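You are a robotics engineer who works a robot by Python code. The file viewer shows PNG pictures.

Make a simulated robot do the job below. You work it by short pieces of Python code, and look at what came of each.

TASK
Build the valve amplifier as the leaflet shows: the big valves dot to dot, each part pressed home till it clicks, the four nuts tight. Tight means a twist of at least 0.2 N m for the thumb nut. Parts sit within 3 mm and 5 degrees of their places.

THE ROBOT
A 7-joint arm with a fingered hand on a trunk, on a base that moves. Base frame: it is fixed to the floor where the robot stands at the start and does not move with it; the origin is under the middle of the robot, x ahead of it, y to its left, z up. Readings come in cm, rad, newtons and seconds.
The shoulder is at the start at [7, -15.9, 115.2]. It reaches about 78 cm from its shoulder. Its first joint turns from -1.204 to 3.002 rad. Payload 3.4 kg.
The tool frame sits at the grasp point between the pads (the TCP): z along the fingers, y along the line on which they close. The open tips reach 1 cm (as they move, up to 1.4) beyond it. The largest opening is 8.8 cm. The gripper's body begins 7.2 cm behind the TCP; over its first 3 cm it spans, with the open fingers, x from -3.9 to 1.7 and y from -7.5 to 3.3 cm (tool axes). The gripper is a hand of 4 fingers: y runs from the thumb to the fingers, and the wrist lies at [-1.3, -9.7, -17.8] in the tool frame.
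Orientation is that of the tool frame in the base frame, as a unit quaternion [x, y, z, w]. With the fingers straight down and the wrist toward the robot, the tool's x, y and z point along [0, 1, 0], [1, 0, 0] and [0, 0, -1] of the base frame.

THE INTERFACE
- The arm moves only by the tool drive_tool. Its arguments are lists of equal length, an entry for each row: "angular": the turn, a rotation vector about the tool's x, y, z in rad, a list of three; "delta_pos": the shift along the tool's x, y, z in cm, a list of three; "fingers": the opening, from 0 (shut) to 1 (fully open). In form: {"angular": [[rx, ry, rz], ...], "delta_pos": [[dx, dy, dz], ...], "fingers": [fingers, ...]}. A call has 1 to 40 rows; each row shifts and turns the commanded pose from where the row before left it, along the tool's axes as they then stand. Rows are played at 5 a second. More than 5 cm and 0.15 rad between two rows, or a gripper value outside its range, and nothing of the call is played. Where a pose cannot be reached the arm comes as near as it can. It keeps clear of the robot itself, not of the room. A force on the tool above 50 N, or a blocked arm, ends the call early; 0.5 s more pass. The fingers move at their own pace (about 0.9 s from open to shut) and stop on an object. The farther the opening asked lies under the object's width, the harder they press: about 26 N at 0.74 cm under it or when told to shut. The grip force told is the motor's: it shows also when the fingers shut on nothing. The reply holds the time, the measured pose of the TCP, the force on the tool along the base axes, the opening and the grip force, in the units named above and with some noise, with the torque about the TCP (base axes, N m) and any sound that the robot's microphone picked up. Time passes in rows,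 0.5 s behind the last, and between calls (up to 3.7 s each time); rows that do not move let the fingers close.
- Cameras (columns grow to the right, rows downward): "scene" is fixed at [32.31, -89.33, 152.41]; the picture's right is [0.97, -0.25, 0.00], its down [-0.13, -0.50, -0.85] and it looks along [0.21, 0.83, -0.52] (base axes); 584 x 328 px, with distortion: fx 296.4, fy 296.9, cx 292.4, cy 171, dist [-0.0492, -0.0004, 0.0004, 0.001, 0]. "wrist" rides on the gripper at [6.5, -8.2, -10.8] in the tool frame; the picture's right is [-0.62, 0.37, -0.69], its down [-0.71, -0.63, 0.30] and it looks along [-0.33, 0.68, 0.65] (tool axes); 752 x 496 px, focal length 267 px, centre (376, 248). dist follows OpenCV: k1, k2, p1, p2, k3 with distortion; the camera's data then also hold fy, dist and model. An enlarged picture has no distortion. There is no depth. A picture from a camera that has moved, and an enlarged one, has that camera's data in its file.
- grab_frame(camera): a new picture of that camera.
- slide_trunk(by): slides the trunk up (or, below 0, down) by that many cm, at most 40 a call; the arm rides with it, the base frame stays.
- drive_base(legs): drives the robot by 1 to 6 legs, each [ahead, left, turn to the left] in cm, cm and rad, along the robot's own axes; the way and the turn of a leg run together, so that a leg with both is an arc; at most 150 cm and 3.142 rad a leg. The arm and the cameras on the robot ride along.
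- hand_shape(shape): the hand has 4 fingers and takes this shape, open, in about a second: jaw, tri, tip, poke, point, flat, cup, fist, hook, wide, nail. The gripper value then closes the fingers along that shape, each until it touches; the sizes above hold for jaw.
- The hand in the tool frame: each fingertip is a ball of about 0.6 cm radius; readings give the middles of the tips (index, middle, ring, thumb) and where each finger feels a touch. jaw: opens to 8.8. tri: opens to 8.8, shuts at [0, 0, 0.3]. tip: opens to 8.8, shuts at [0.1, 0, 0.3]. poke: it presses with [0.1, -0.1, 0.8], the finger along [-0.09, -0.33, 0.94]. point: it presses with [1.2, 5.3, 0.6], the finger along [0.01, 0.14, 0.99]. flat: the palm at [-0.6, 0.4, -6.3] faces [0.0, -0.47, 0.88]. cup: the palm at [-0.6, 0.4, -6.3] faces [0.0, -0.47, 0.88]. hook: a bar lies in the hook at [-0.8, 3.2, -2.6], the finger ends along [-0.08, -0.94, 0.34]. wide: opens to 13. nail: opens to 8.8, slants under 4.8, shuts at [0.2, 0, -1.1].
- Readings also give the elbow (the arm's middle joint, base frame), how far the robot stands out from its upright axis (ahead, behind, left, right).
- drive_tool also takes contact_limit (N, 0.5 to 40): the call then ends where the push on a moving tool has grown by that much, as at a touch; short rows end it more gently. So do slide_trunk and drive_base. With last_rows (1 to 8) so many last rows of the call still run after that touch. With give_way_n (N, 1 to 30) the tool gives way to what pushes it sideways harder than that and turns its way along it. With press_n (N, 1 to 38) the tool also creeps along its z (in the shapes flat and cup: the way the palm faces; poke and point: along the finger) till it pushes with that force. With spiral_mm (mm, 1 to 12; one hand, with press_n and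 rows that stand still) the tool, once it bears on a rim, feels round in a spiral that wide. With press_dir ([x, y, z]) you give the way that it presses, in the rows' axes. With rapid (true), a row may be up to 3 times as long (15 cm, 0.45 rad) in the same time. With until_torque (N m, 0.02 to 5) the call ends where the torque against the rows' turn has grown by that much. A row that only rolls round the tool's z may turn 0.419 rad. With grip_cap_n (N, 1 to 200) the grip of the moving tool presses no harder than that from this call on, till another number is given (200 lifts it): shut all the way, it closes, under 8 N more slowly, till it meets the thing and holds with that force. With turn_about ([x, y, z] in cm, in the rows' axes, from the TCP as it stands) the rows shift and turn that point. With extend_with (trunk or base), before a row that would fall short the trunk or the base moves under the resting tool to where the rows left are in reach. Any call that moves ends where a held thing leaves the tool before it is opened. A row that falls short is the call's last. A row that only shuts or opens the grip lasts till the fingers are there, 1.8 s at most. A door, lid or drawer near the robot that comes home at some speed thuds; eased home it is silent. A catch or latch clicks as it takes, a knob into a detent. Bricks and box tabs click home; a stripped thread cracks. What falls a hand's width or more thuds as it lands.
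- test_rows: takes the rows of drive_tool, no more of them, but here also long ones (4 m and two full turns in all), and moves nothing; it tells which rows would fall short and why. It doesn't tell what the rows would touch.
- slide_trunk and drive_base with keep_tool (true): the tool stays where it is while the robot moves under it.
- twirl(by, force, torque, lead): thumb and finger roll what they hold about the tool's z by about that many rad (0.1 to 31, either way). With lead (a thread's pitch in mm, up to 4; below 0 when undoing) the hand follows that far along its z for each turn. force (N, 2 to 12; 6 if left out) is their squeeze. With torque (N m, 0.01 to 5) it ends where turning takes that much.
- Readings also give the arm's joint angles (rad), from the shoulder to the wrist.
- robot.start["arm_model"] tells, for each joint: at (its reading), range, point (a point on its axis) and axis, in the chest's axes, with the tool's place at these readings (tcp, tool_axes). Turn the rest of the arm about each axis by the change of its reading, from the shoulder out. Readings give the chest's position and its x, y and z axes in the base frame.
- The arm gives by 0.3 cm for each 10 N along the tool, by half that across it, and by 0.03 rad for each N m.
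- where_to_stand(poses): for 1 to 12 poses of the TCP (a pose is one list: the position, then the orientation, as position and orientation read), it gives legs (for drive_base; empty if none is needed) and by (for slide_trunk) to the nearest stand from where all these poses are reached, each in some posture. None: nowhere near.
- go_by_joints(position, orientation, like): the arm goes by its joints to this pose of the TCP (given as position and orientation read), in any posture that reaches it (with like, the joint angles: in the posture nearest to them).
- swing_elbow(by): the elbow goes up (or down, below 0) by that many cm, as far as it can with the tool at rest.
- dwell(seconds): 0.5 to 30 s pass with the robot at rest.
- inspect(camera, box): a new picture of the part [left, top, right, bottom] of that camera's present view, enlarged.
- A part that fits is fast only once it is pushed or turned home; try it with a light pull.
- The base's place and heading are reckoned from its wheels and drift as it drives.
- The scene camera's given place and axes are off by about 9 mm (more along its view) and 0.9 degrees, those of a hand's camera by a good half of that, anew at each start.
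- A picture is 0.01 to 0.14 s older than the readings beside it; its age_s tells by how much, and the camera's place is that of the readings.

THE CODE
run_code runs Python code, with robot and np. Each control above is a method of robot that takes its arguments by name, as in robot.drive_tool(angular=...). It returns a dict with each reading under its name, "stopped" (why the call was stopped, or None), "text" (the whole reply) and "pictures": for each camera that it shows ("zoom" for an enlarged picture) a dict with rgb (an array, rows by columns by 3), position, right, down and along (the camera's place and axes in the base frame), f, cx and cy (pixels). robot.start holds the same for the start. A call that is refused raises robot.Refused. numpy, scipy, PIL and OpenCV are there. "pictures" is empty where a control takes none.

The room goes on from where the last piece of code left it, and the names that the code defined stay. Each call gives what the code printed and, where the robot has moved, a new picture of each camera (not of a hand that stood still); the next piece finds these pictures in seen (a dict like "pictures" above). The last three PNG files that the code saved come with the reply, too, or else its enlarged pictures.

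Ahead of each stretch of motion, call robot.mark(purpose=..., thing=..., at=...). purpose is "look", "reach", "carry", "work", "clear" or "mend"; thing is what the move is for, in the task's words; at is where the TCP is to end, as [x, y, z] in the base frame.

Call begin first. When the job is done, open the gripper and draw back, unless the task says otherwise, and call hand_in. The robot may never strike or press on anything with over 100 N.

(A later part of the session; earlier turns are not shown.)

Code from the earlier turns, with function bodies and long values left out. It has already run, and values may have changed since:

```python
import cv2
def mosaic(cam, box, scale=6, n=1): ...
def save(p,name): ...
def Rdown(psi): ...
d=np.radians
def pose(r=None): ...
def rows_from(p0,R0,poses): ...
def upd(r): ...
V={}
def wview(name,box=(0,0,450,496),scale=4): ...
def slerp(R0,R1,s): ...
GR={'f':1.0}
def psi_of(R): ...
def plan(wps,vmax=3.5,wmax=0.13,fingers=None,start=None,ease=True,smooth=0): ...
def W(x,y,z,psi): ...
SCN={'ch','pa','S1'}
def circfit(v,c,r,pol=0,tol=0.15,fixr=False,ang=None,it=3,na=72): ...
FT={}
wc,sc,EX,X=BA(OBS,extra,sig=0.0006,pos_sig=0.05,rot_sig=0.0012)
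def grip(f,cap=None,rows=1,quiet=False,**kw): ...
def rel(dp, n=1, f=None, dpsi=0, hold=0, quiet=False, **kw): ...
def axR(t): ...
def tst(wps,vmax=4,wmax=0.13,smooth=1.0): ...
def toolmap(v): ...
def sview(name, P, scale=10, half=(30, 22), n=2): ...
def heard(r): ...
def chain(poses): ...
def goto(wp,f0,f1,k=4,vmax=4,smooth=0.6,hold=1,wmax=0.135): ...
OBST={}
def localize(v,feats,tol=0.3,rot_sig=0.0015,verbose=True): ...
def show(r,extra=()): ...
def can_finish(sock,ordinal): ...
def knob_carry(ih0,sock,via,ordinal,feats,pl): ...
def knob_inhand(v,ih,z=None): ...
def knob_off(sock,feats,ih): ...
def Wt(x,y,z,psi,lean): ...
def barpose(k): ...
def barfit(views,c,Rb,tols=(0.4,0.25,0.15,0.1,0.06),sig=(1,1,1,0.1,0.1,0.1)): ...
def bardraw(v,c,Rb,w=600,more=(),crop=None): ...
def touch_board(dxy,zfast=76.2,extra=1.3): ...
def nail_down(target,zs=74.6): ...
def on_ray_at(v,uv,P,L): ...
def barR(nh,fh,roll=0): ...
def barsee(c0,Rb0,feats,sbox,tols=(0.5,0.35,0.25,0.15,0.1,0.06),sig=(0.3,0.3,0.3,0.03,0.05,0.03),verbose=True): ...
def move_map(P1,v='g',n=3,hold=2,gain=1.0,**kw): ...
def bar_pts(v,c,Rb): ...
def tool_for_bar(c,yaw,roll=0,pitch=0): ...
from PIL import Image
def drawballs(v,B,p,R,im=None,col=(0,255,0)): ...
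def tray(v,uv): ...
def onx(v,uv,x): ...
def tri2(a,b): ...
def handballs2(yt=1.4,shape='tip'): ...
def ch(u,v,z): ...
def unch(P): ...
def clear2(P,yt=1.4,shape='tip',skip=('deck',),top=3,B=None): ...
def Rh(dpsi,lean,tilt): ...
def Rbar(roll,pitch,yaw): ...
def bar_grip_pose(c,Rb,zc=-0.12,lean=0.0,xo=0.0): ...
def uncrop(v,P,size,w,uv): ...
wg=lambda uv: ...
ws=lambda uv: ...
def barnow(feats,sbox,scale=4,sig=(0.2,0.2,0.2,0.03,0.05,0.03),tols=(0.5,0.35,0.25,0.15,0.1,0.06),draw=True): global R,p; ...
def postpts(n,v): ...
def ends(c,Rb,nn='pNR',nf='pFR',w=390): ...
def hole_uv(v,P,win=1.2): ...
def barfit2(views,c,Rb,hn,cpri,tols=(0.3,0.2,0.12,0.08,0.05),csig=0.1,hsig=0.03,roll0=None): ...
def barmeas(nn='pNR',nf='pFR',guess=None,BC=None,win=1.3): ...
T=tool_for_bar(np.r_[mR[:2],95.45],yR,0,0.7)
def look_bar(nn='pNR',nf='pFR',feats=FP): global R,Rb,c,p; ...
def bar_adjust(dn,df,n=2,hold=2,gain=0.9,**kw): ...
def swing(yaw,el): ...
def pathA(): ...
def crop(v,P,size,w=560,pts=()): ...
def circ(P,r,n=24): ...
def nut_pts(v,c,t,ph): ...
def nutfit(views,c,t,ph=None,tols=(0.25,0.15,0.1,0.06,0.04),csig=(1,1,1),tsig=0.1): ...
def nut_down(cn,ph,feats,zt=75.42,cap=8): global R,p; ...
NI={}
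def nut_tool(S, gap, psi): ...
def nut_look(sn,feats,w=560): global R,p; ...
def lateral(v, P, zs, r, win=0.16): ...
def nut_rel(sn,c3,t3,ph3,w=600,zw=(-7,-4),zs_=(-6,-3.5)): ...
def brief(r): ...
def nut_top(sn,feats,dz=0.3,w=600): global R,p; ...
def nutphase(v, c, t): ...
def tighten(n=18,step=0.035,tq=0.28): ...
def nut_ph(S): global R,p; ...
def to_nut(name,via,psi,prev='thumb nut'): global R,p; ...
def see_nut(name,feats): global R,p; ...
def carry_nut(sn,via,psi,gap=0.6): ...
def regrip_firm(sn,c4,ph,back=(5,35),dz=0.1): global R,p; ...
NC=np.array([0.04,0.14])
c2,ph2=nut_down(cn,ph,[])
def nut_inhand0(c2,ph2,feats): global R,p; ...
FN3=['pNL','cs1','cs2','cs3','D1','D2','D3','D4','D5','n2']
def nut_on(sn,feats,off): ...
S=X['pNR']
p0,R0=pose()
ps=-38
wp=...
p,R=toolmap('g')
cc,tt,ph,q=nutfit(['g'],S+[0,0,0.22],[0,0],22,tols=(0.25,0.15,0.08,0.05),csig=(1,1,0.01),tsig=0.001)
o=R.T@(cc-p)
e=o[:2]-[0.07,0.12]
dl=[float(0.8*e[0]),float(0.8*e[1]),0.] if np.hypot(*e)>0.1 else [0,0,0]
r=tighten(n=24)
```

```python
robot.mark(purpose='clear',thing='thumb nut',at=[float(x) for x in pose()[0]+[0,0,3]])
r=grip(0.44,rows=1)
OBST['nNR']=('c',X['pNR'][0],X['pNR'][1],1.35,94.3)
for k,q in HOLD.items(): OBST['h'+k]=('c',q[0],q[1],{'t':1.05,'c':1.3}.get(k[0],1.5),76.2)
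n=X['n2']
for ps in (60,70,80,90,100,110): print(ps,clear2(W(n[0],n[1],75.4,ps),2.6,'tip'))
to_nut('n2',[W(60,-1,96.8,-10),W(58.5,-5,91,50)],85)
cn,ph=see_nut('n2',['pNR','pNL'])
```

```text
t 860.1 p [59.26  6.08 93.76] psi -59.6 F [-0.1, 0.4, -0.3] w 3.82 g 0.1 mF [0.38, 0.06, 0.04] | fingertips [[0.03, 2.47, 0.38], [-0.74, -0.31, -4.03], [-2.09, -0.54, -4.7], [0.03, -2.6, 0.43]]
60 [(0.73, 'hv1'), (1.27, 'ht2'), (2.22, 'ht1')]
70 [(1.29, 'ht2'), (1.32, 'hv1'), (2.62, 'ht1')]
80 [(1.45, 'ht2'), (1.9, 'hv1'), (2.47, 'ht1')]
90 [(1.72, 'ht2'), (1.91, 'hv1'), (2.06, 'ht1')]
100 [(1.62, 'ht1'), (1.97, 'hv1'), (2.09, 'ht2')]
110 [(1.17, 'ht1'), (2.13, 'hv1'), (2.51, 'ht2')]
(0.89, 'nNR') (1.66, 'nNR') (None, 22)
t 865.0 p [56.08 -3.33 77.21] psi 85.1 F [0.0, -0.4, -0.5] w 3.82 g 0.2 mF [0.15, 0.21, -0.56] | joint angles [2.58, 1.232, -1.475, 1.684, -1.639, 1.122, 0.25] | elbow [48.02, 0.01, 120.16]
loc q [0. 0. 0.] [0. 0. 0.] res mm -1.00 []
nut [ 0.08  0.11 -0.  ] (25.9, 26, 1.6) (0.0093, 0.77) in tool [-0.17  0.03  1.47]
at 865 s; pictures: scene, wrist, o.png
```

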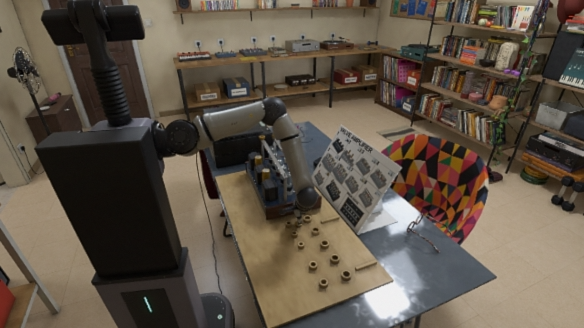

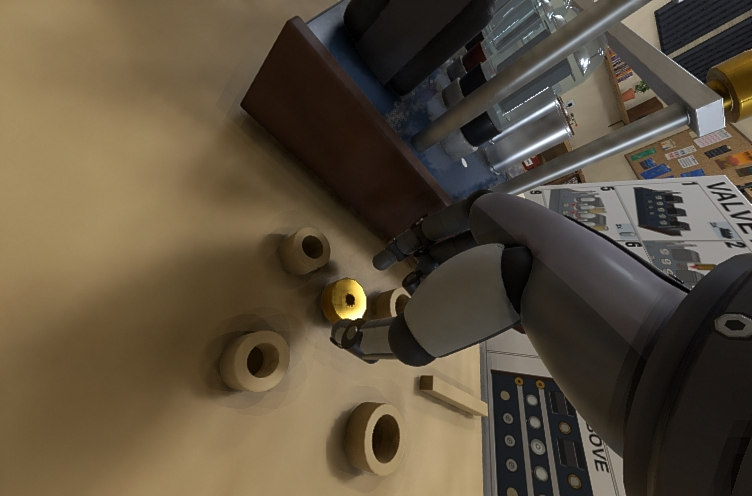

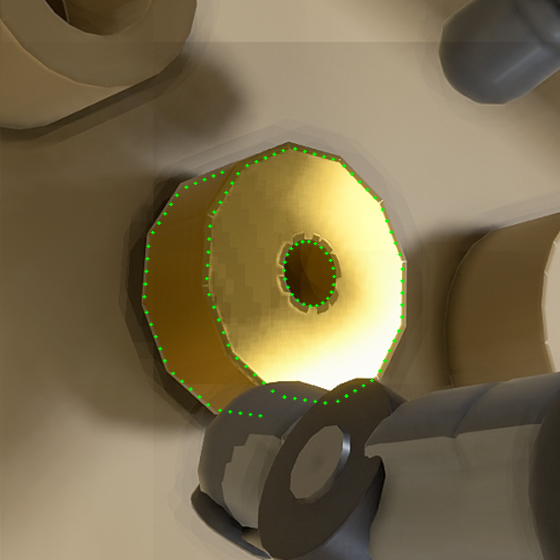

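```python
wview('side',(620,30,752,180),scale=6); save((255*(V['side']['rgb']/255.)**0.7).astype(np.uint8),'o2.png')
c2,ph2=nut_down(cn,ph,[])
q=nut_inhand0(c2,ph2,[])
S=X['pNL']; T=nut_tool(S,0.6,-30)
via=[W(57.5,-5,88,70),W(58.5,-3,96.5,20),W(56.5,1.5,97.6,-25)]
print(chain([(pose()[0]+[0,0,3.5],pose()[1])]+via+[T,W(S[0],S[1],93.6,-30),W(S[0],S[1],93.6,-90),W(S[0],S[1],93.6,-130)]))
```

```text
t 866.9 p [56.5  -3.48 75.29] psi 86.4 F [-0.4, 0.2, 0.8] w 3.82 g 0.1 mF [-0.21, 0.17, 0.09]
loc q [0. 0. 0.] [0. 0. 0.] res mm -1.00 []
nut [-0.19  -0.159  0.002] 26.6 (0.0214, 0.47) in tool [ 0.326  0.051 -0.65 ]
Traceback (most recent call last):
  File "code196", line 2, in <module>
    c2,ph2=nut_down(cn,ph,[])
           ~~~~~~~~^^^^^^^^^^
  File "code164", line 11, in nut_down
    assert np.hypot(*e)<0.45 and q[0]<0.02
           ^^^^^^^^^^^^^^^^^^^^^^^^^^^^^^^
AssertionError
at 867 s; pictures: scene, wrist, o2.png, o.png
```

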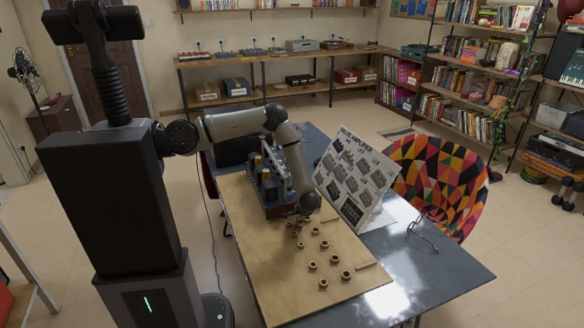

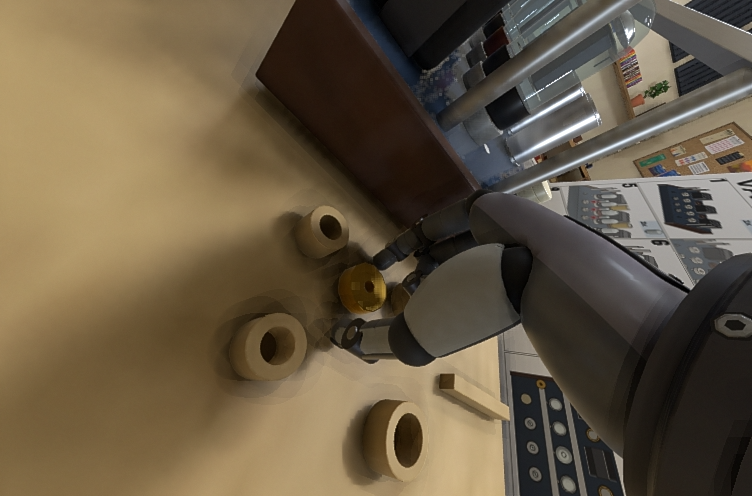

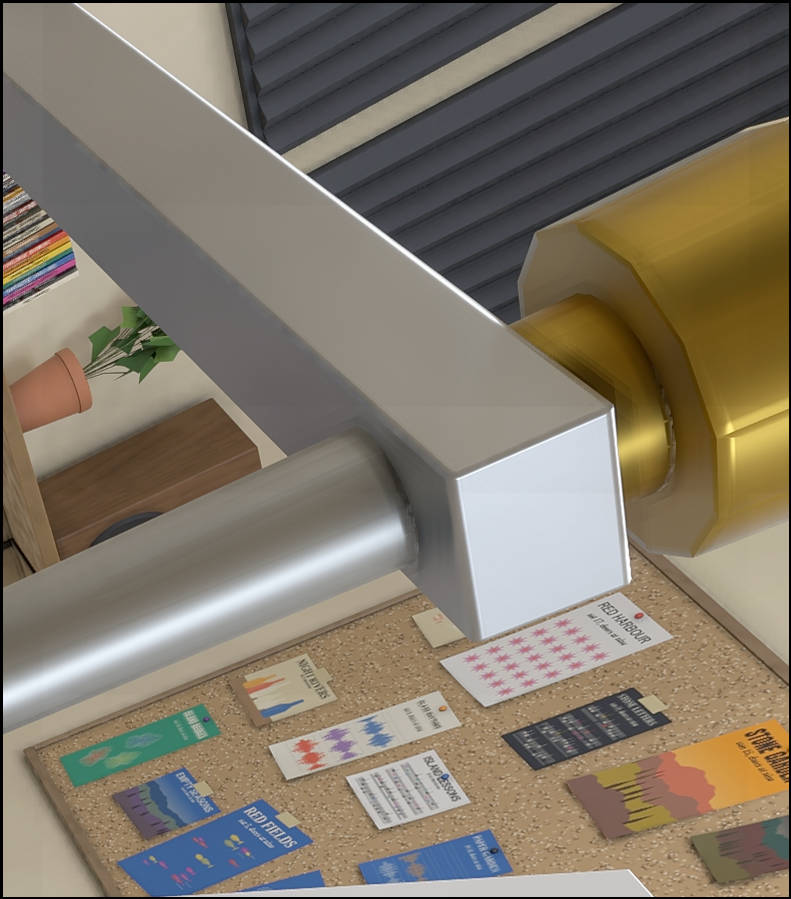

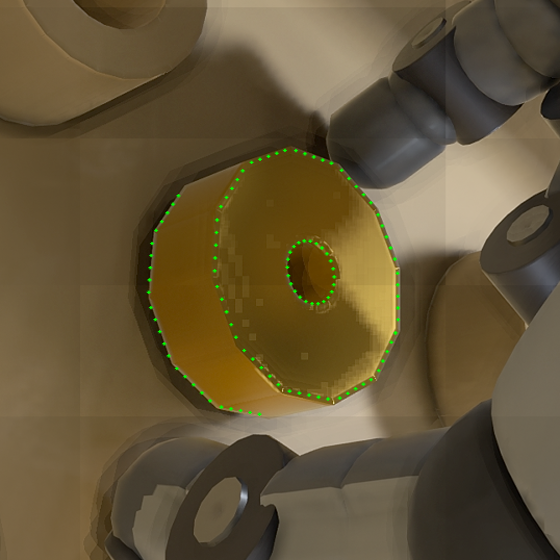

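```python
p,R=toolmap('q')
c2,t2,ph2,q=nutfit(['q'],p+R@np.array([0.33,0.05,-0.65]),[0,0],26.3,tols=(0.15,0.08,0.05),csig=(1,1,0.15),tsig=0.001); o=R.T@(c2-p); print(o,q)
o=(o+np.array([0.326,0.051,-0.65]))/2; e=o[:2]-NC
robot.mark(purpose='work',thing='thumb nut',at=[float(x) for x in pose()[0]])
dl=[float(0.8*e[0]),float(0.8*e[1]),float((o[2]+0.58)*0.8)]; print(dl)
r=upd(robot.drive_tool(angular=[[0,0,0]]*5,delta_pos=[dl]+[[0,0,0]]*4,fingers=[0.44,0.44,0.,0.,0.],grip_cap_n=8)); GR['f']=0; show(r,['fingertips']); print(r.get('touch'))
c2[2]=75.99; q=nut_inhand0(c2,ph2,[])
S=X['pNL']; T=nut_tool(S,0.6,-30)
via=[W(57.5,-5,88,70),W(58.5,-3,96.5,20),W(56.5,1.5,97.6,-25)]
print(chain([(pose()[0]+[0,0,3.5],pose()[1])]+via+[T,W(S[0],S[1],93.6,-30),W(S[0],S[1],93.6,-90),W(S[0],S[1],93.6,-130)]))
save(crop('q',p,3,560),'o.png')
```

```text
[ 0.387 -0.045 -0.78 ] (0.0108, 0.64)
[0.2530940361488085, -0.109408259361289, -0.10799660326734967]
t 869.4 p [56.18 -3.65 75.41] psi 86.4 F [0.5, 0.5, -0.1] w 1.97 g 8.2 mF [-0.07, 0.15, 0.09] | fingertips [[0.03, 1.38, 0.26], [-0.71, -0.23, -4.72], [-2.12, -0.62, -5.27], [0.08, -1.81, 0.12]]
[[0.17, 1.08, 0.29], None, None, [-0.05, -1.3, 0.25]]
loc q [0. 0. 0.] [0. 0. 0.] res mm -1.00 []
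in hand {'o': array([ 0.057, -0.091, -0.605]), 'a': array([-0.037,  0.001, -0.999]), 'ph': np.float64(-56.94348932025267)} (0.0098, 0.75) [-0.057  2.299]
None
at 869 s; pictures: scene, wrist, o.png
```

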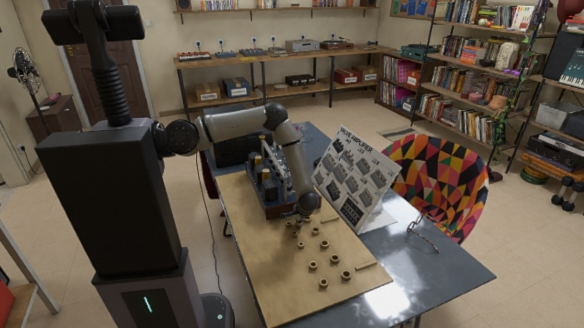

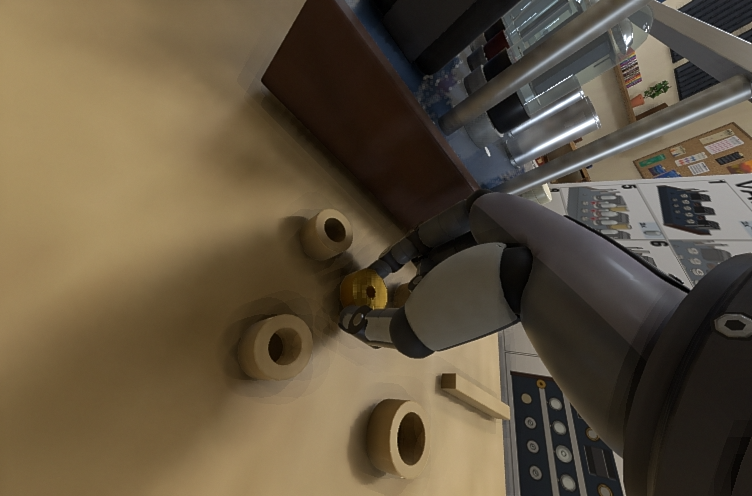

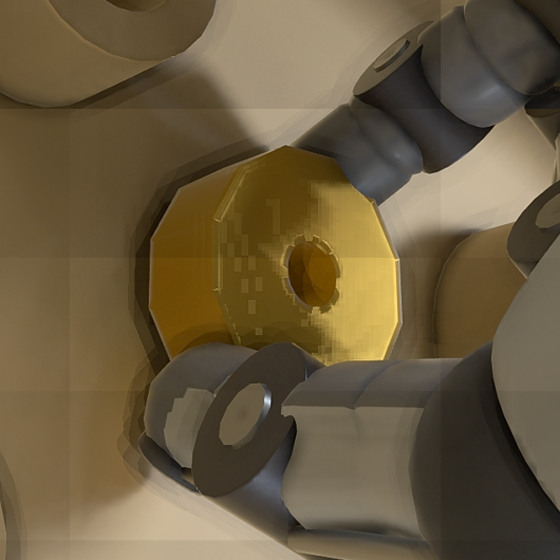

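```python
NI['a']=np.array([-0.015,0,-1.])
carry_nut('pNL',via,-30)
FN4=['cs1','cs2','cs3','D1','D2','D3','D4','D5']
c3,t3,ph3=nut_look('pNL',FN4); off,c4,t4,ph4=nut_rel('pNL',c3+[-0.03,0.0,0.04],t3,ph3,700)
```

```text
(1.48, 'barL') (None, 19) None
t 874.0 p [53.38  5.33 95.3 ] psi -30.0 F [0.3, -0.4, -0.3] w 1.97 g 8.0 mF [0.02, 0.33, -0.77] | joint angles [2.466, 0.077, -1.108, 2.4, -0.841, -0.021, 1.927] | elbow [26.73, 16.35, 135.64]
[[0.11, 1.01, 0.4], None, None, [-0.05, -1.42, 0.17]]
loc g [-0.059 -0.04   0.077] [-0.056 -0.011  0.04 ] res mm 0.08 ['cs3', 'D5']
 nut (0.0114, 0.62) in tool [ 0.1 -0.1 -0.6] world tilt [ 0.  -0.9] bottom - stud [0.083 0.035 0.43 ]
 nut (0.0176, 0.56) shift [0.02 0.04 0.01] tilt [0.8 0.5] post [(0.025, 0.575), (-0.005, 0.625)] [-0.012 -0.036] bottom - stud [0.065 0.08  0.476] top z 1.88
at 874 s; pictures: scene, wrist, o.png
```

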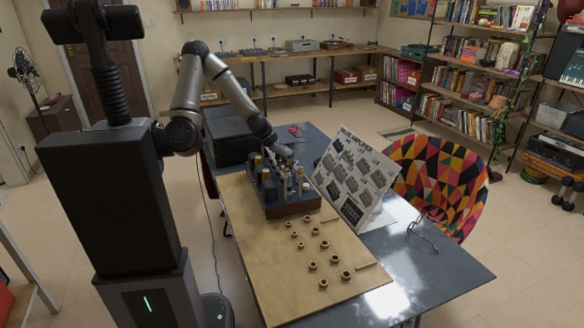

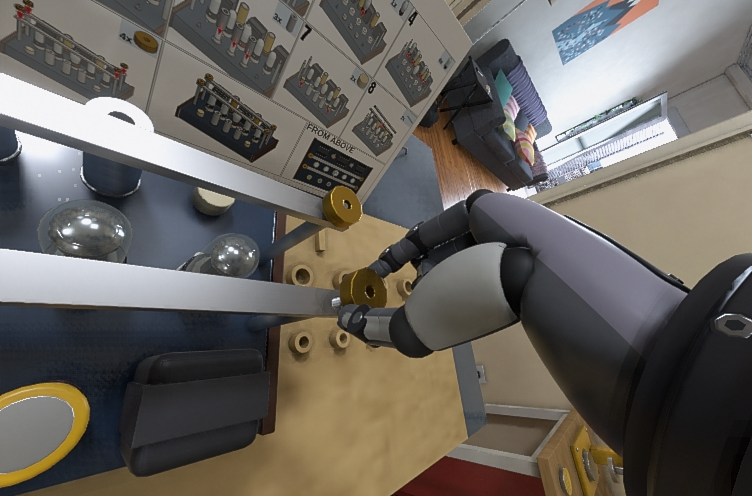

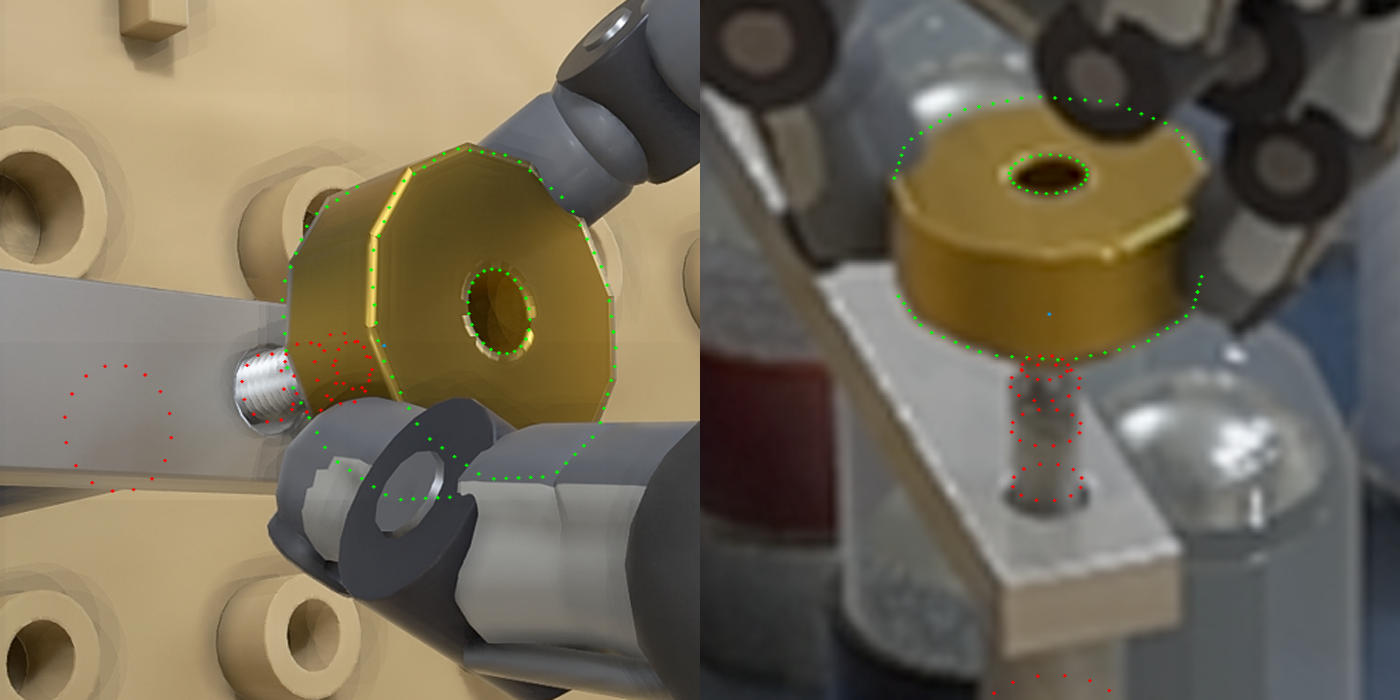

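```python
_lat=lateral
def lateral(v,P,zs,r,win=0.16):
    e,dx,rr=_lat(v,P,zs,r,win)
    return (e,0.01,rr) if v=='g' else (e,dx,rr)
off,c4,t4,ph4=nut_on('pNL',FN4,np.array([0.06,0.06,0.47]))
lateral=_lat
```

```text
t 875.0 p [53.19  5.28 95.09] psi -30.0 F [0.4, -0.9, -0.9] w 1.97 g 8.0 mF [-0.27, -0.01, -0.33]
loc g [-0.014  0.016  0.123] [-0.04  -0.015  0.036] res mm 0.06 ['cs3', 'D5']
 nut (0.0106, 0.62) in tool [ 0.1 -0.1 -0.6] world tilt [ 0.3 -0.7] bottom - stud [-0.028 -0.011  0.286]
 nut (0.0198, 0.5) shift [ 0.03  0.01 -0.02] tilt [0.6 0.9] post [(0.01, 0.605), (-0.005, 0.625)] [-0.007 -0.009] bottom - stud [-0.024 -0.021  0.307] top z 1.71
t 876.4 p [53.2   5.27 94.34] psi -30.0 F [0.8, -1.0, 0.9] w 1.96 g 8.5
t 877.8 p [53.23  5.34 94.16] psi -30.2 F [0.3, -1.4, -0.6] w 1.96 g 7.9 mF [0.77, -0.59, 0.04] | fingertips [[-0.01, 1.54, 0.36], [-0.74, -0.17, -4.89], [-2.07, -0.4, -5.52], [0.11, -1.8, 0.19]]
[[0.11, 1.2, 0.35], None, None, [0.03, -1.29, 0.17]] None
loc g [0. 0. 0.] [0. 0. 0.] res mm -1.00 []
 nut (0.011, 0.65) in tool [ 0.08 -0.02 -0.6 ] world tilt [0.6 0.7] bottom - stud [ 0.055  0.034 -0.69 ]
 nut (0.016, 0.55) shift [-0.01  0.   -0.03] tilt [1.  1.5] post [(0.01, 0.56), (-0.005, 0.625)] [-0.007 -0.009] bottom - stud [ 0.006  0.034 -0.685] top z 0.71
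at 878 s; pictures: scene, wrist, o.png
```

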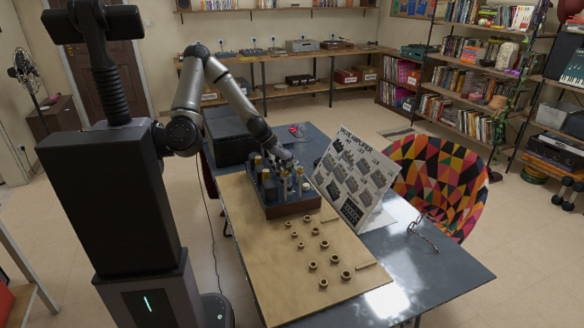

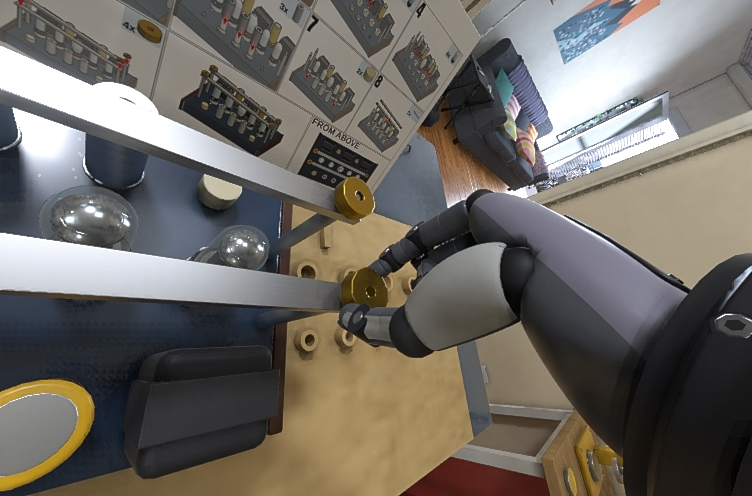

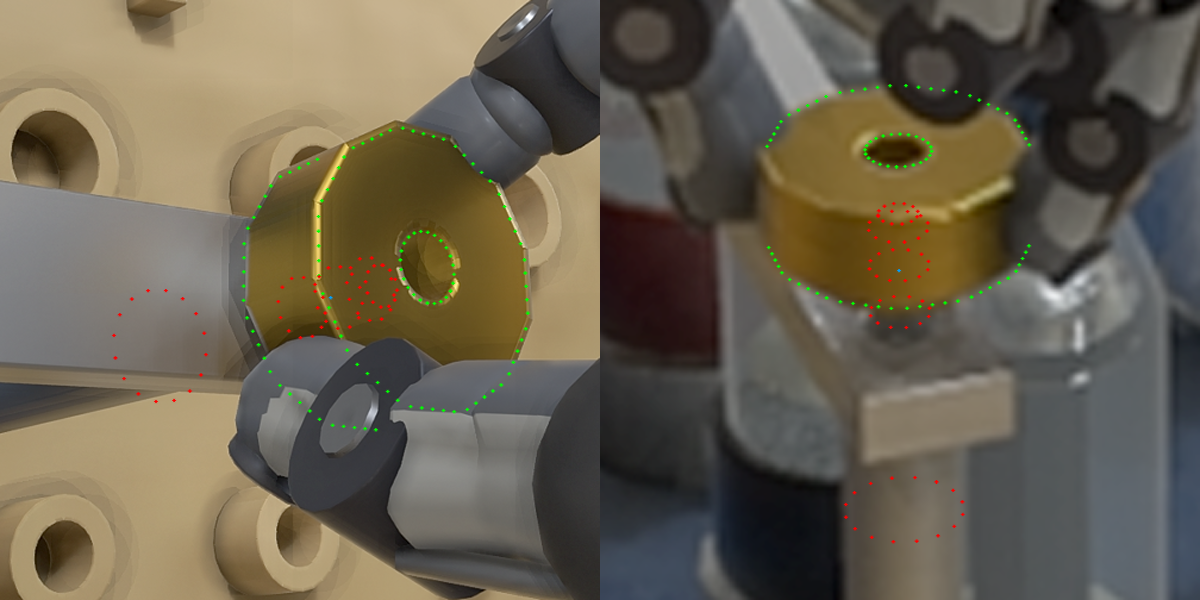

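```python
robot.mark(purpose='work',thing='thumb nut',at=[float(x) for x in pose()[0]-[0,0,0.45]])
r=upd(robot.drive_tool(angular=[[0,0,0]]*4,delta_pos=[[0,-0.06,0]]+[[0,0,0]]*3,fingers=[0.]*4,press_n=2.5)); show(r)
r=upd(robot.twirl(by=18,force=6,lead=1.0,torque=0.08)); brief(r); print(psi_of(pose()[1]))
c4=nut_top('pNL',FN4,0.35)
```

```text
t 878.8 p [53.14  5.26 93.89] psi -30.1 F [1.9, -1.1, 3.7] w 1.97 g 8.3 mF [1.9, -1.49, 2.37]
clock: 928.4
position: [53.11, 5.28, 93.55]
contact_force: [0.4, -0.7, -0.3]
wrist_torque: [0.01, -0.02, 0.0]
width: 2.74
grasp_force: 0.1
fingertips: [[0.66, 1.99, 0.37], [-0.69, -0.2, -4.3], [-2.09, -0.43, -4.94], [-0.58, -2.03, 0.18]]
fingers rolled: 17.959
strokes: 25
-29.996783247838643
loc g [-0.048  0.033 -0.024] [0.005 0.008 0.001] res mm 0.00 ['D5']
 nut top - stud top [-0.025 -0.033  0.297] (0.0155, 0.58) in tool [ 0.01  0.08 -0.64] phase (13.8, 14, 1.59)
at 928 s; pictures: scene, wrist, o.png
```

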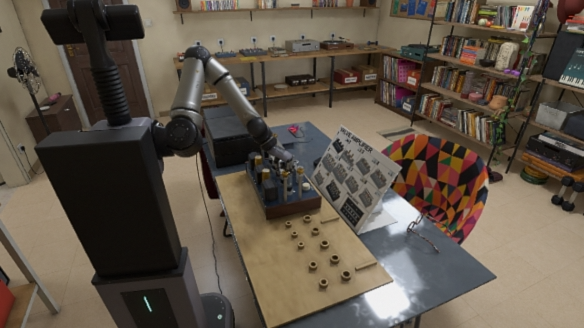

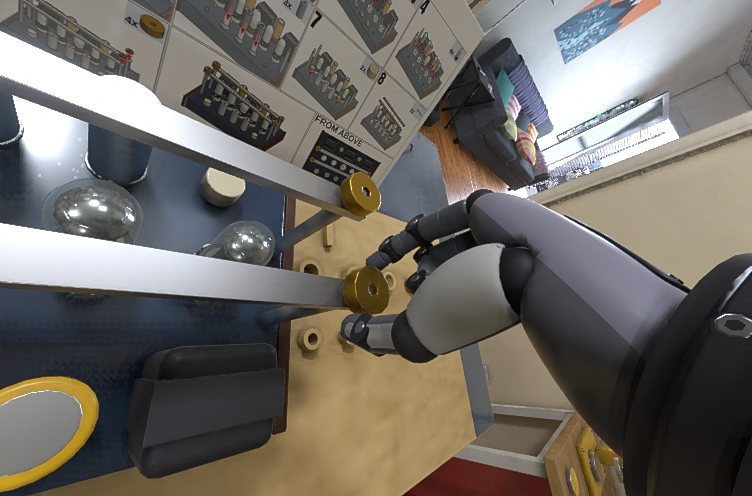

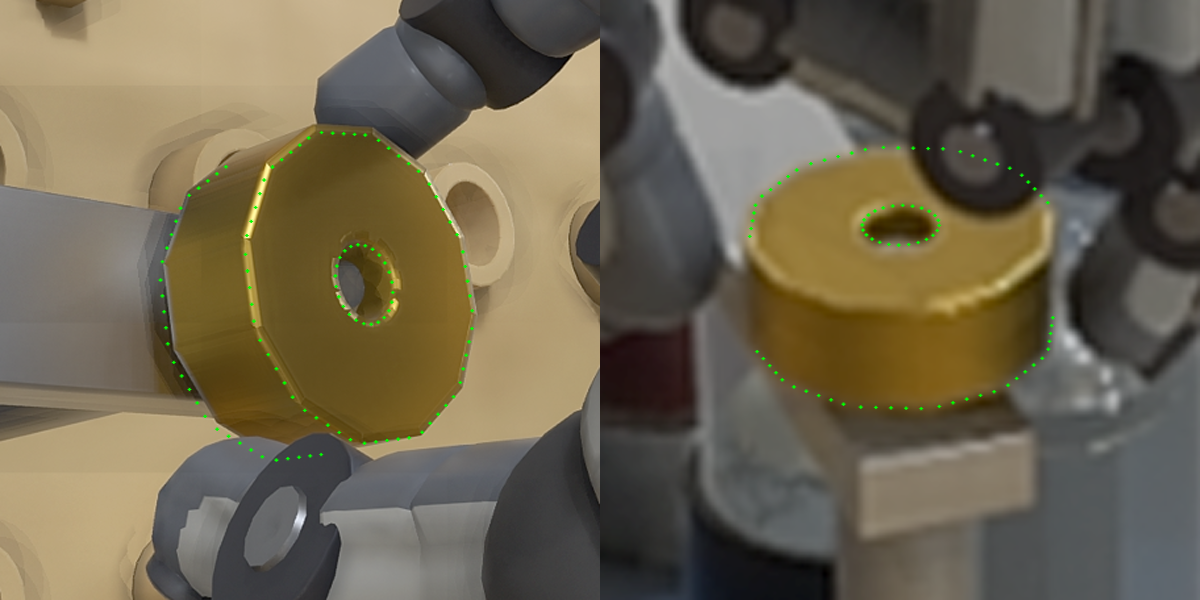

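```python
r=upd(robot.twirl(by=6.5,force=6,lead=1.0)); brief(r); print(psi_of(pose()[1]))
c4=nut_top('pNL',FN4,0.22)
```

```text
clock: 963.7
position: [52.61, 5.37, 93.49]
contact_force: [2.0, 2.0, 0.2]
mean force: [-0.74, 3.61, 0.09]
wrist_torque: [-0.01, 0.01, -0.02]
width: 2.96
grasp_force: 0.1
fingertips: [[0.01, 1.71, 0.2], [-0.61, -0.16, -4.9], [-2.07, -0.39, -5.45], [-0.26, -2.05, 0.24]]
touch: [-, -, -, [-0.33, -1.58, 0.25]]
fingers rolled: 6.51
strokes: 9
-149.90494986545647
loc g [ 0.023 -0.001 -0.005] [-0.    -0.003 -0.001] res mm 0.00 ['D5']
 nut top - stud top [ 0.015 -0.036  0.212] (0.0123, 0.66) in tool [ 0.36 -0.35 -0.74] phase (27.7, 28, 1.67)
at 964 s; pictures: scene, wrist, o.png
```

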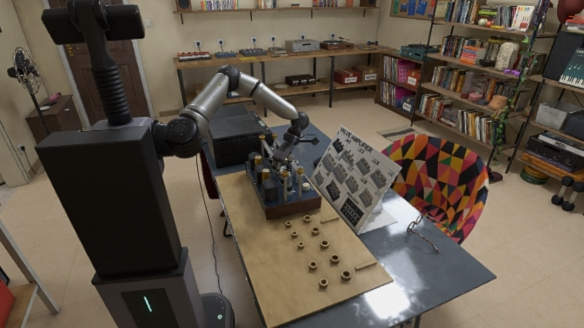

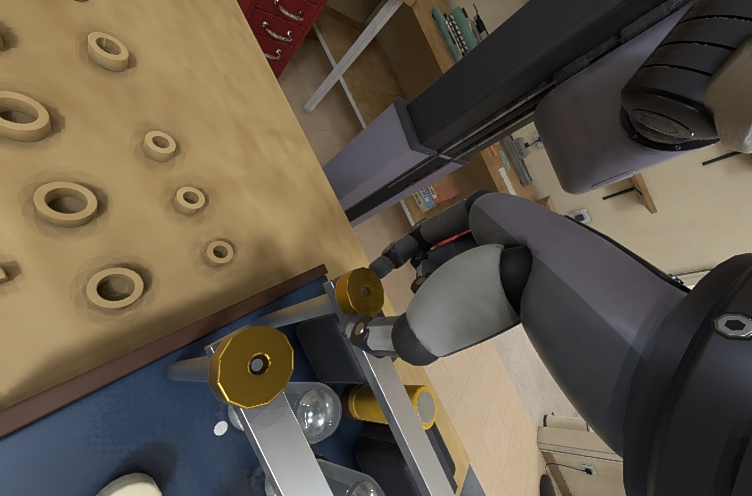

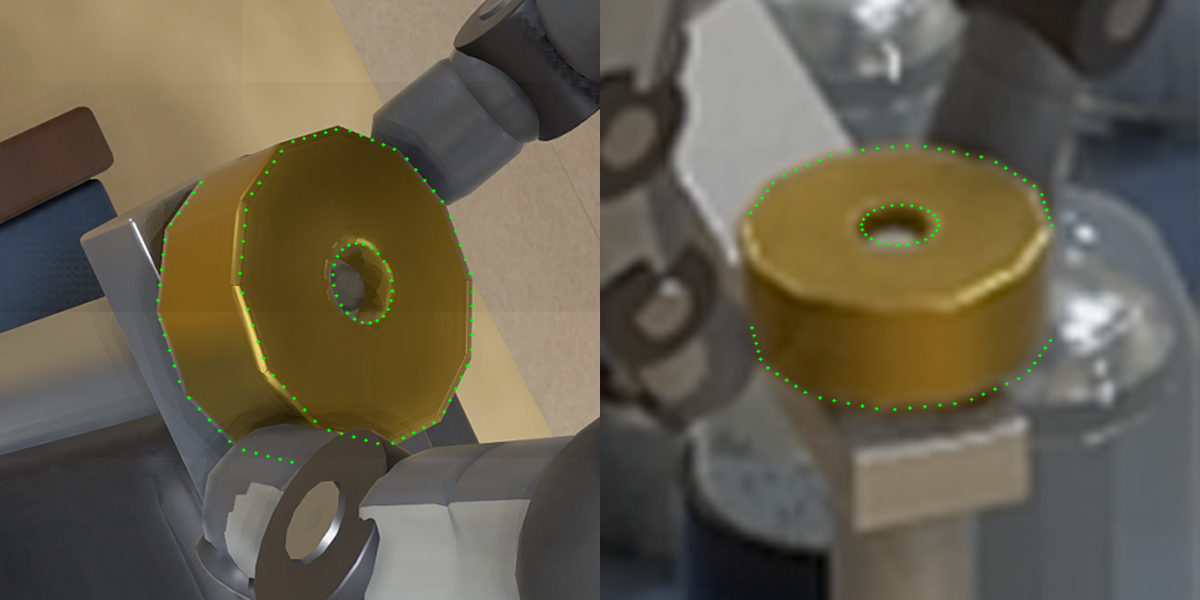

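```python
print(r['joint angles']); S=X['pNL']
for ps in (-152.3,-122.3,-92.3):
    print(ps,chain([W(S[0],S[1],93.7,ps),W(S[0],S[1],93.7,ps-25),W(S[0],S[1],93.7,ps-45)]),clear2(W(S[0],S[1],93.7,ps-30),2.6,'tip',skip=('deck','pNL','pNLb')))
print(unch(pose()[0]))
Image.fromarray(np.zeros((8,8,3),np.uint8)).save('o.png')
```

```text
[2.115, 0.424, -1.21, 1.707, 0.555, -1.428, 2.424]
-152.3 None [(1.23, 'barL'), (1.64, 'nNR'), (2.26, 'barR')]
-122.3 None [(1.07, 'barL'), (1.84, 'nNR'), (2.39, 'barR')]
-92.3 None [(0.45, 'barL'), (2.74, 'vS5'), (2.9, 'nNR')]
[ -3.544 -17.152  93.49 ]
at 964 s; pictures: scene, wrist, o.png
```

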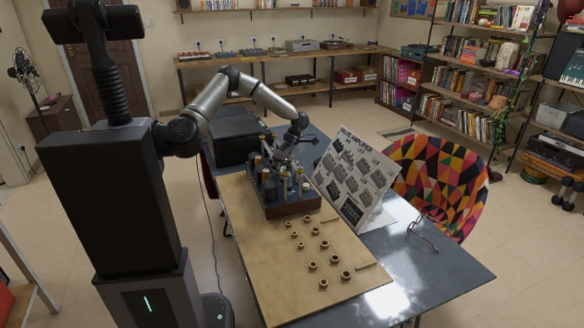

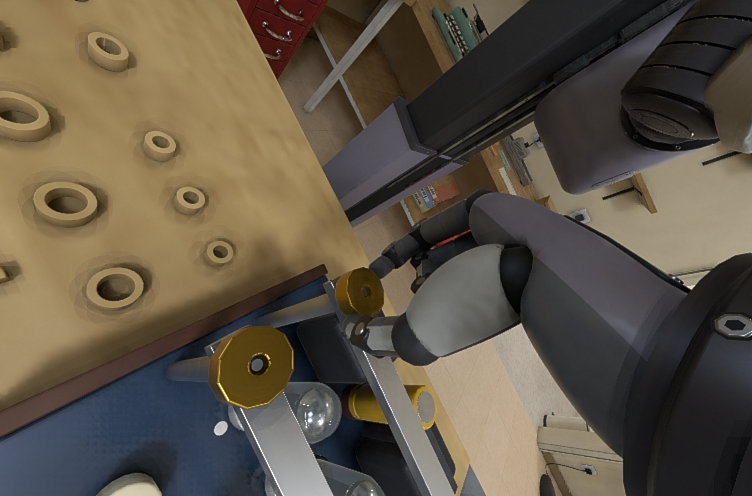

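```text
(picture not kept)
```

```python
R1=Rdown(d(-122.3)); tg=np.r_[c4[:2],S[2]+0.2]-R1@np.array([0.07,0.12,-0.58])
robot.mark(purpose='work',thing='thumb nut',at=[float(x) for x in tg])
GR['f']=0.46
p0,R0=toolmap('g'); poses=[(p0+(tg-p0)*0.85,slerp(R0,R1,s)) for s in (0.0,0.25,0.5,0.75,1,1,1)]; A,D=rows_from(p0,R0,poses)
r=upd(robot.drive_tool(angular=A,delta_pos=D,fingers=[0.46]*len(A))); show(r)
wview('g',(150,150,520,460),scale=5); localize('g',['D5','D4'],verbose=False); p,R=toolmap('g')
cc,tt,ph,q=nutfit(['g'],S+[0,0,0.2],[0,0],27.7,tols=(0.35,0.25,0.15,0.08,0.05),csig=(1,1,0.01),tsig=0.001); o=R.T@(cc-p); print(o,q)
save(crop('g',cc-[0,0,0.5],3,560,[nut_pts('g',cc,tt,ph)[0]]),'o.png')
e=o[:2]-[0.07,0.12]; assert np.hypot(*e)<0.45 and q[0]<0.02 and -0.8<o[2]<-0.35
dl=[float(0.8*e[0]),float(0.8*e[1]),0.] if np.hypot(*e)>0.1 else [0,0,0]
r=upd(robot.drive_tool(angular=[[0,0,0]]*5,delta_pos=[dl]+[[0,0,0]]*4,fingers=[0.46,0,0,0,0],grip_cap_n=22)); GR['f']=0; brief(r)
ph0=nut_ph(None)
r=tighten(n=24); ph1=nut_ph(None)
```

```text
t 965.2 p [53.08  5.32 93.74] psi -122.4 F [-0.2, -0.1, 0.1] w 4.03 g 0.1 mF [0.03, 0.14, 0.14]
loc g [ 0.14   0.149 -0.016] [ 0.018 -0.018 -0.005] res mm 0.01 ['D5']
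[ 0.179 -0.034 -0.601] (0.0105, 0.64)
clock: 967.5
position: [53.16, 5.26, 93.62]
contact_force: [2.4, -2.5, -0.7]
mean force: [2.53, -1.87, -0.11]
wrist_torque: [0.01, -0.02, 0.05]
width: 1.83
grasp_force: 21.8
fingertips: [[0.0, 1.48, 0.27], [-0.73, -0.36, -4.76], [-2.16, -0.47, -5.42], [0.11, -1.73, 0.12]]
touch: [[-0.1, 1.3, 0.32], -, -, [-0.14, -1.33, 0.22]]
joints allow a turn about the tool's z of: [1.571, -6.283]
nut in tool [-0.19  0.35 -0.58] phase (28.1, 28, 1.47) (0.0175, 0.61)
clock: 975.5
position: [53.23, 5.37, 93.69]
contact_force: [-1.3, -0.2, 0.3]
wrist_torque: [-0.04, 0.05, 0.31]
width: 1.74
grasp_force: 21.8
fingertips: [[0.13, 1.54, 0.36], [-0.73, -0.19, -4.93], [-2.15, -0.35, -5.51], [0.26, -1.56, 0.25]]
touch: [[0.05, 1.33, 0.32], -, -, [0.14, -1.34, 0.21]]
joints allow a turn about the tool's z of: [0.873, -6.283]
stopped in row 24: the torque grew by the amount asked; the commanded pose is now the measured one
turned 44.51580688241785 None
nut in tool [ 0.05  0.14 -0.58] phase (14.6, 14, 1.48) (0.0152, 0.61)
at 976 s; pictures: scene, wrist, o.png
```

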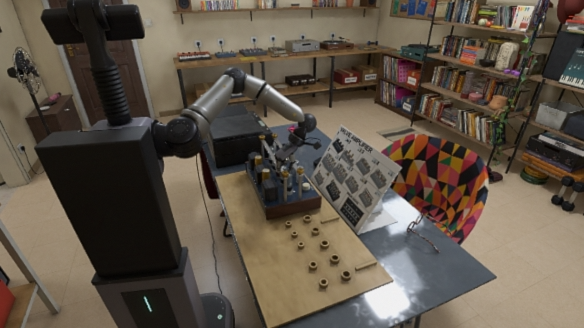

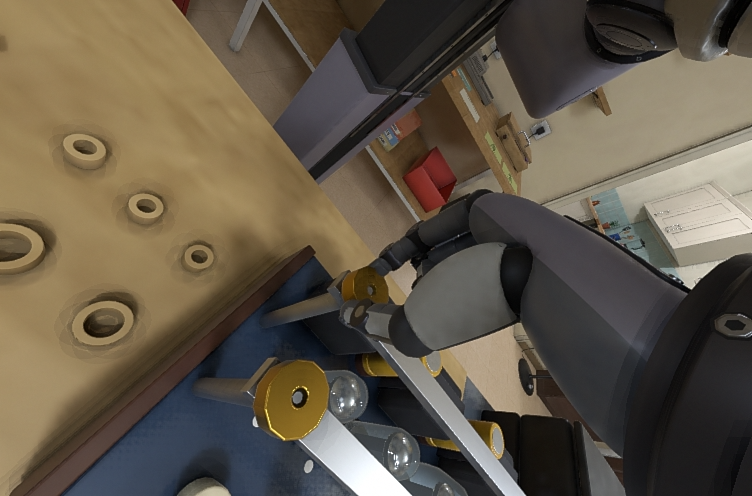

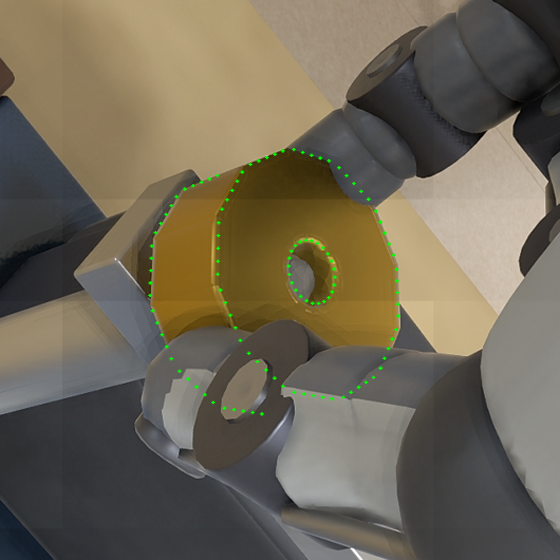

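```python
wview('g',(100,200,520,496),scale=5); EX.pop('g',None); localize('g',['D5','D4'],verbose=False)
cc,tt,ph,q=nutfit(['g'],X['pNR']+[0,0,0.22],[0,0],8.3,tols=(0.3,0.15,0.08,0.05),csig=(1,1,0.01),tsig=0.001); print('NR nut',(cc-X['pNR']).round(2),nutphase('g',cc,tt),q)
p0,R0=pose(); OBST['nNL']=('c',X['pNL'][0],X['pNL'][1],1.35,94.3)
wp=[(p0+[0,0,3.5],R0),W(56,0,100,-130),W(59,-8,102,-60),W(60,-14,103,0),W(60,-17,103,50)]
print(tst(wp,3,0.14,0.5),min(clear2(P,3.5,'tip',top=1)[0] for P in plan(wp,3,0.14,smooth=0.5)[2:]))
robot.mark(purpose='clear',thing='thumb nut',at=[float(x) for x in wp[-1][0]])
r=grip(0.46,rows=1)
r=goto(wp,0.46,1.0,k=5,vmax=3,wmax=0.14,smooth=0.5,hold=1)
V['sb']=mosaic('scene',[235,115,335,222],scale=11,n=3); SCN.add('sb'); save(drawballs('sb',[],p,R),'o.png')
```

```text
loc g [0.129 0.016 0.008] [ 0.015 -0.014  0.056] res mm 0.09 ['D5', 'D4']
NR nut [ 0.   -0.07  0.22] (9.4, 9, 1.73) (0.015, 0.64)
(None, 30) (2.96, 'nNR')
t 977.0 p [53.25  5.4  93.73] psi -167.6 F [0.1, -0.8, -0.8] w 4.17 g 0.0 mF [-0.58, -0.29, -0.65] | fingertips [[0.06, 2.69, 0.32], [-0.72, -0.32, -4.16], [-2.11, -0.6, -4.69], [0.11, -2.65, 0.12]]
t 984.8 p [ 59.9  -17.14 102.8 ] psi 50.1 F [0.1, -0.2, 0.1] w 8.76 g 0.0 | joint angles [2.662, 0.958, -2.293, 1.712, 1.566, -1.66, -2.251] | elbow [44.93, 1.37, 128.32]
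at 985 s; pictures: scene, wrist, o.png
```

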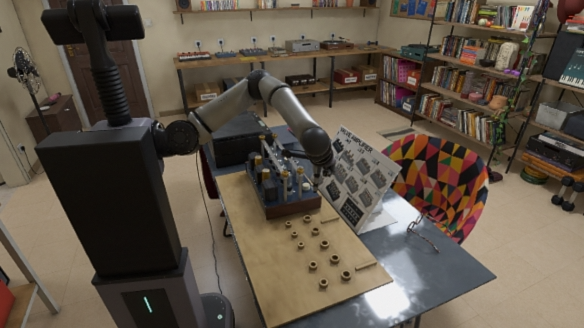

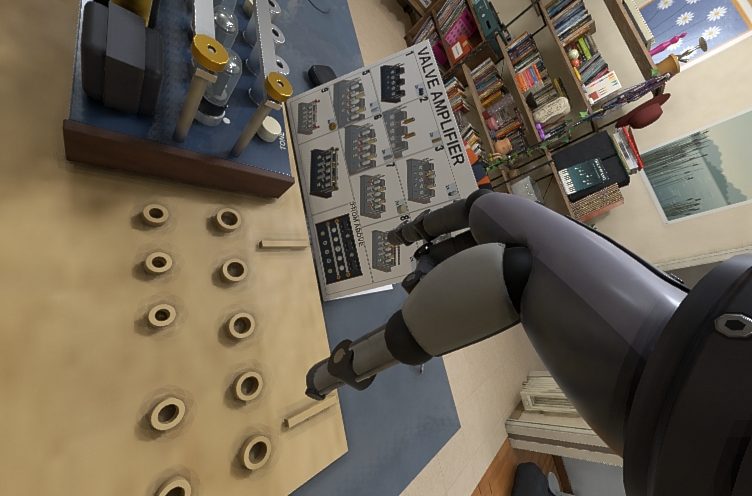

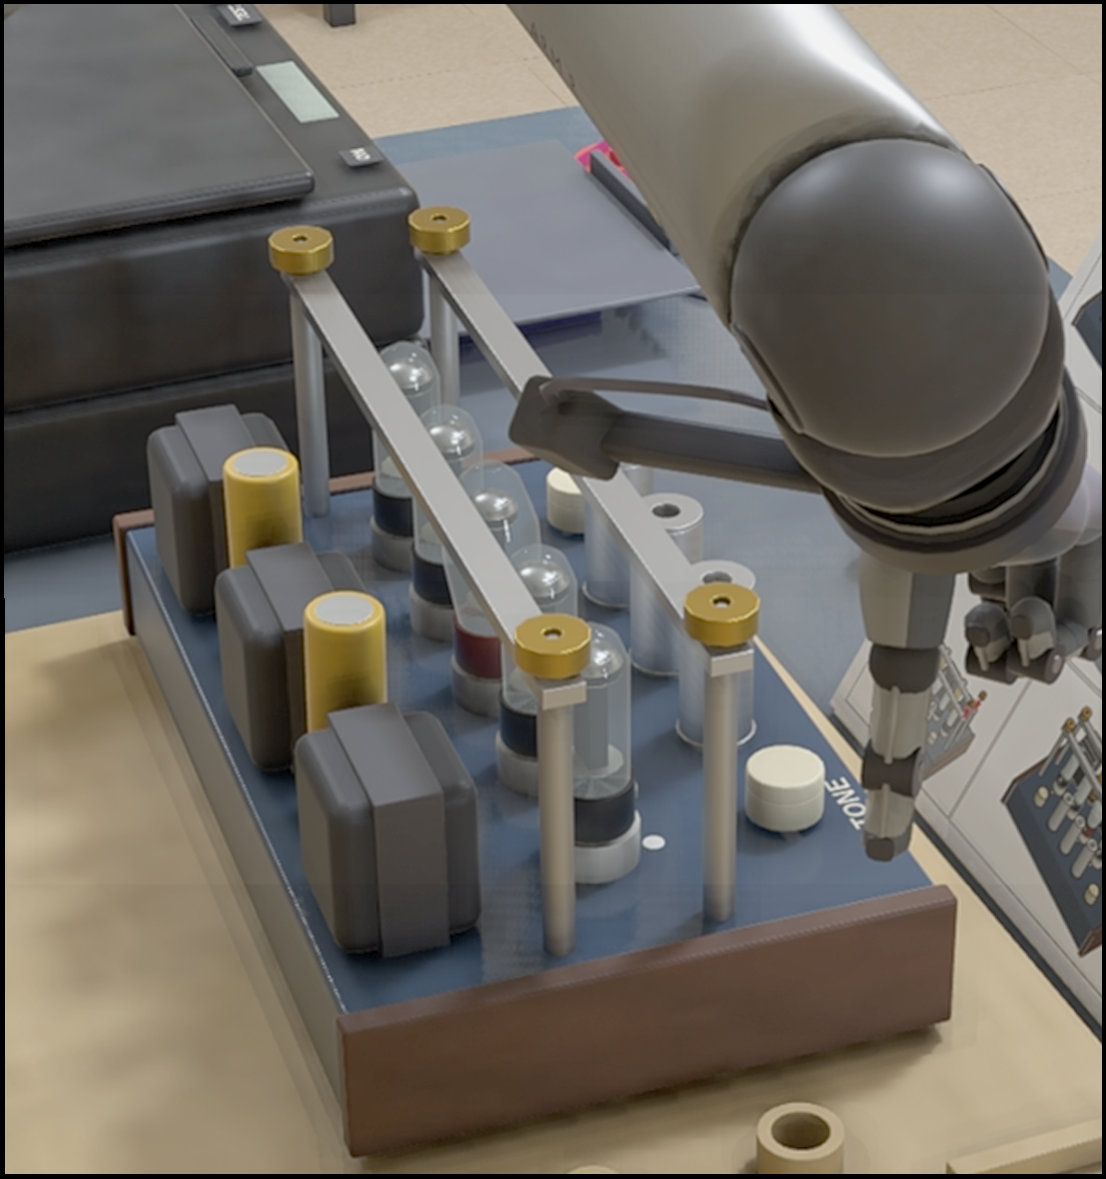

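```python
wview('g',(40,0,400,220),scale=5); localize('g',['cs1','cs2','cs3','D5','D4'])
save((255*(V['g']['rgb']/255.)**0.75).astype(np.uint8)[:, :1500],'o.png')
for n in ('pNL','pNR','pFL','pFR'):
    sview('s1',X[n],scale=16,n=4)
    cc,tt,ph,q=nutfit(['s1'],X[n]+[0,0,0.25],[0,0],10,tols=(0.2,0.12,0.08),csig=(0.1,0.01,0.3),tsig=0.001)
    print(n,'nut top - stud top',(cc-X[n]).round(2),q,'post',round(float(lateral('s1',X[n],np.linspace(86,90,12),0.61)[1]),2))
for n in ('cs1','cs2','cs3'):
    try: print(n,(circfit('g',X[n],*FT[n],tol=0.2)[0]-X[n]).round(2))
    except Exception as e: print(n,'hidden')
a=robot.start['pictures']['scene']['rgb']; b=robot.grab_frame(camera='scene')['pictures']['scene']['rgb']
save(np.vstack([cv2.resize(a,None,fx=2,fy=2,interpolation=cv2.INTER_CUBIC),cv2.resize(b,None,fx=2,fy=2,interpolation=cv2.INTER_CUBIC)]),'o2.png')
```

```text
loc g [ 0.046  0.045 -0.138] [0.023 0.057 0.091] res mm 0.17 ['cs1', 'cs2', 'cs3', 'D5', 'D4']
pNL nut top - stud top [0.02 0.   0.21] (0.0162, 0.55) post -0.02
pNR nut top - stud top [-0.03  0.    0.25] (0.021, 0.48) post -0.03
pFL nut top - stud top [-0.06 -0.    0.35] (0.0191, 0.5) post -0.04
pFR nut top - stud top [-0.08  0.    0.31] (0.0269, 0.43) post -0.05
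cs1 [ 0. -0.  0.]
cs2 [0.   0.01 0.  ]
cs3 [-0.    0.02  0.  ]
at 985 s; pictures: o.png, o2.png
```

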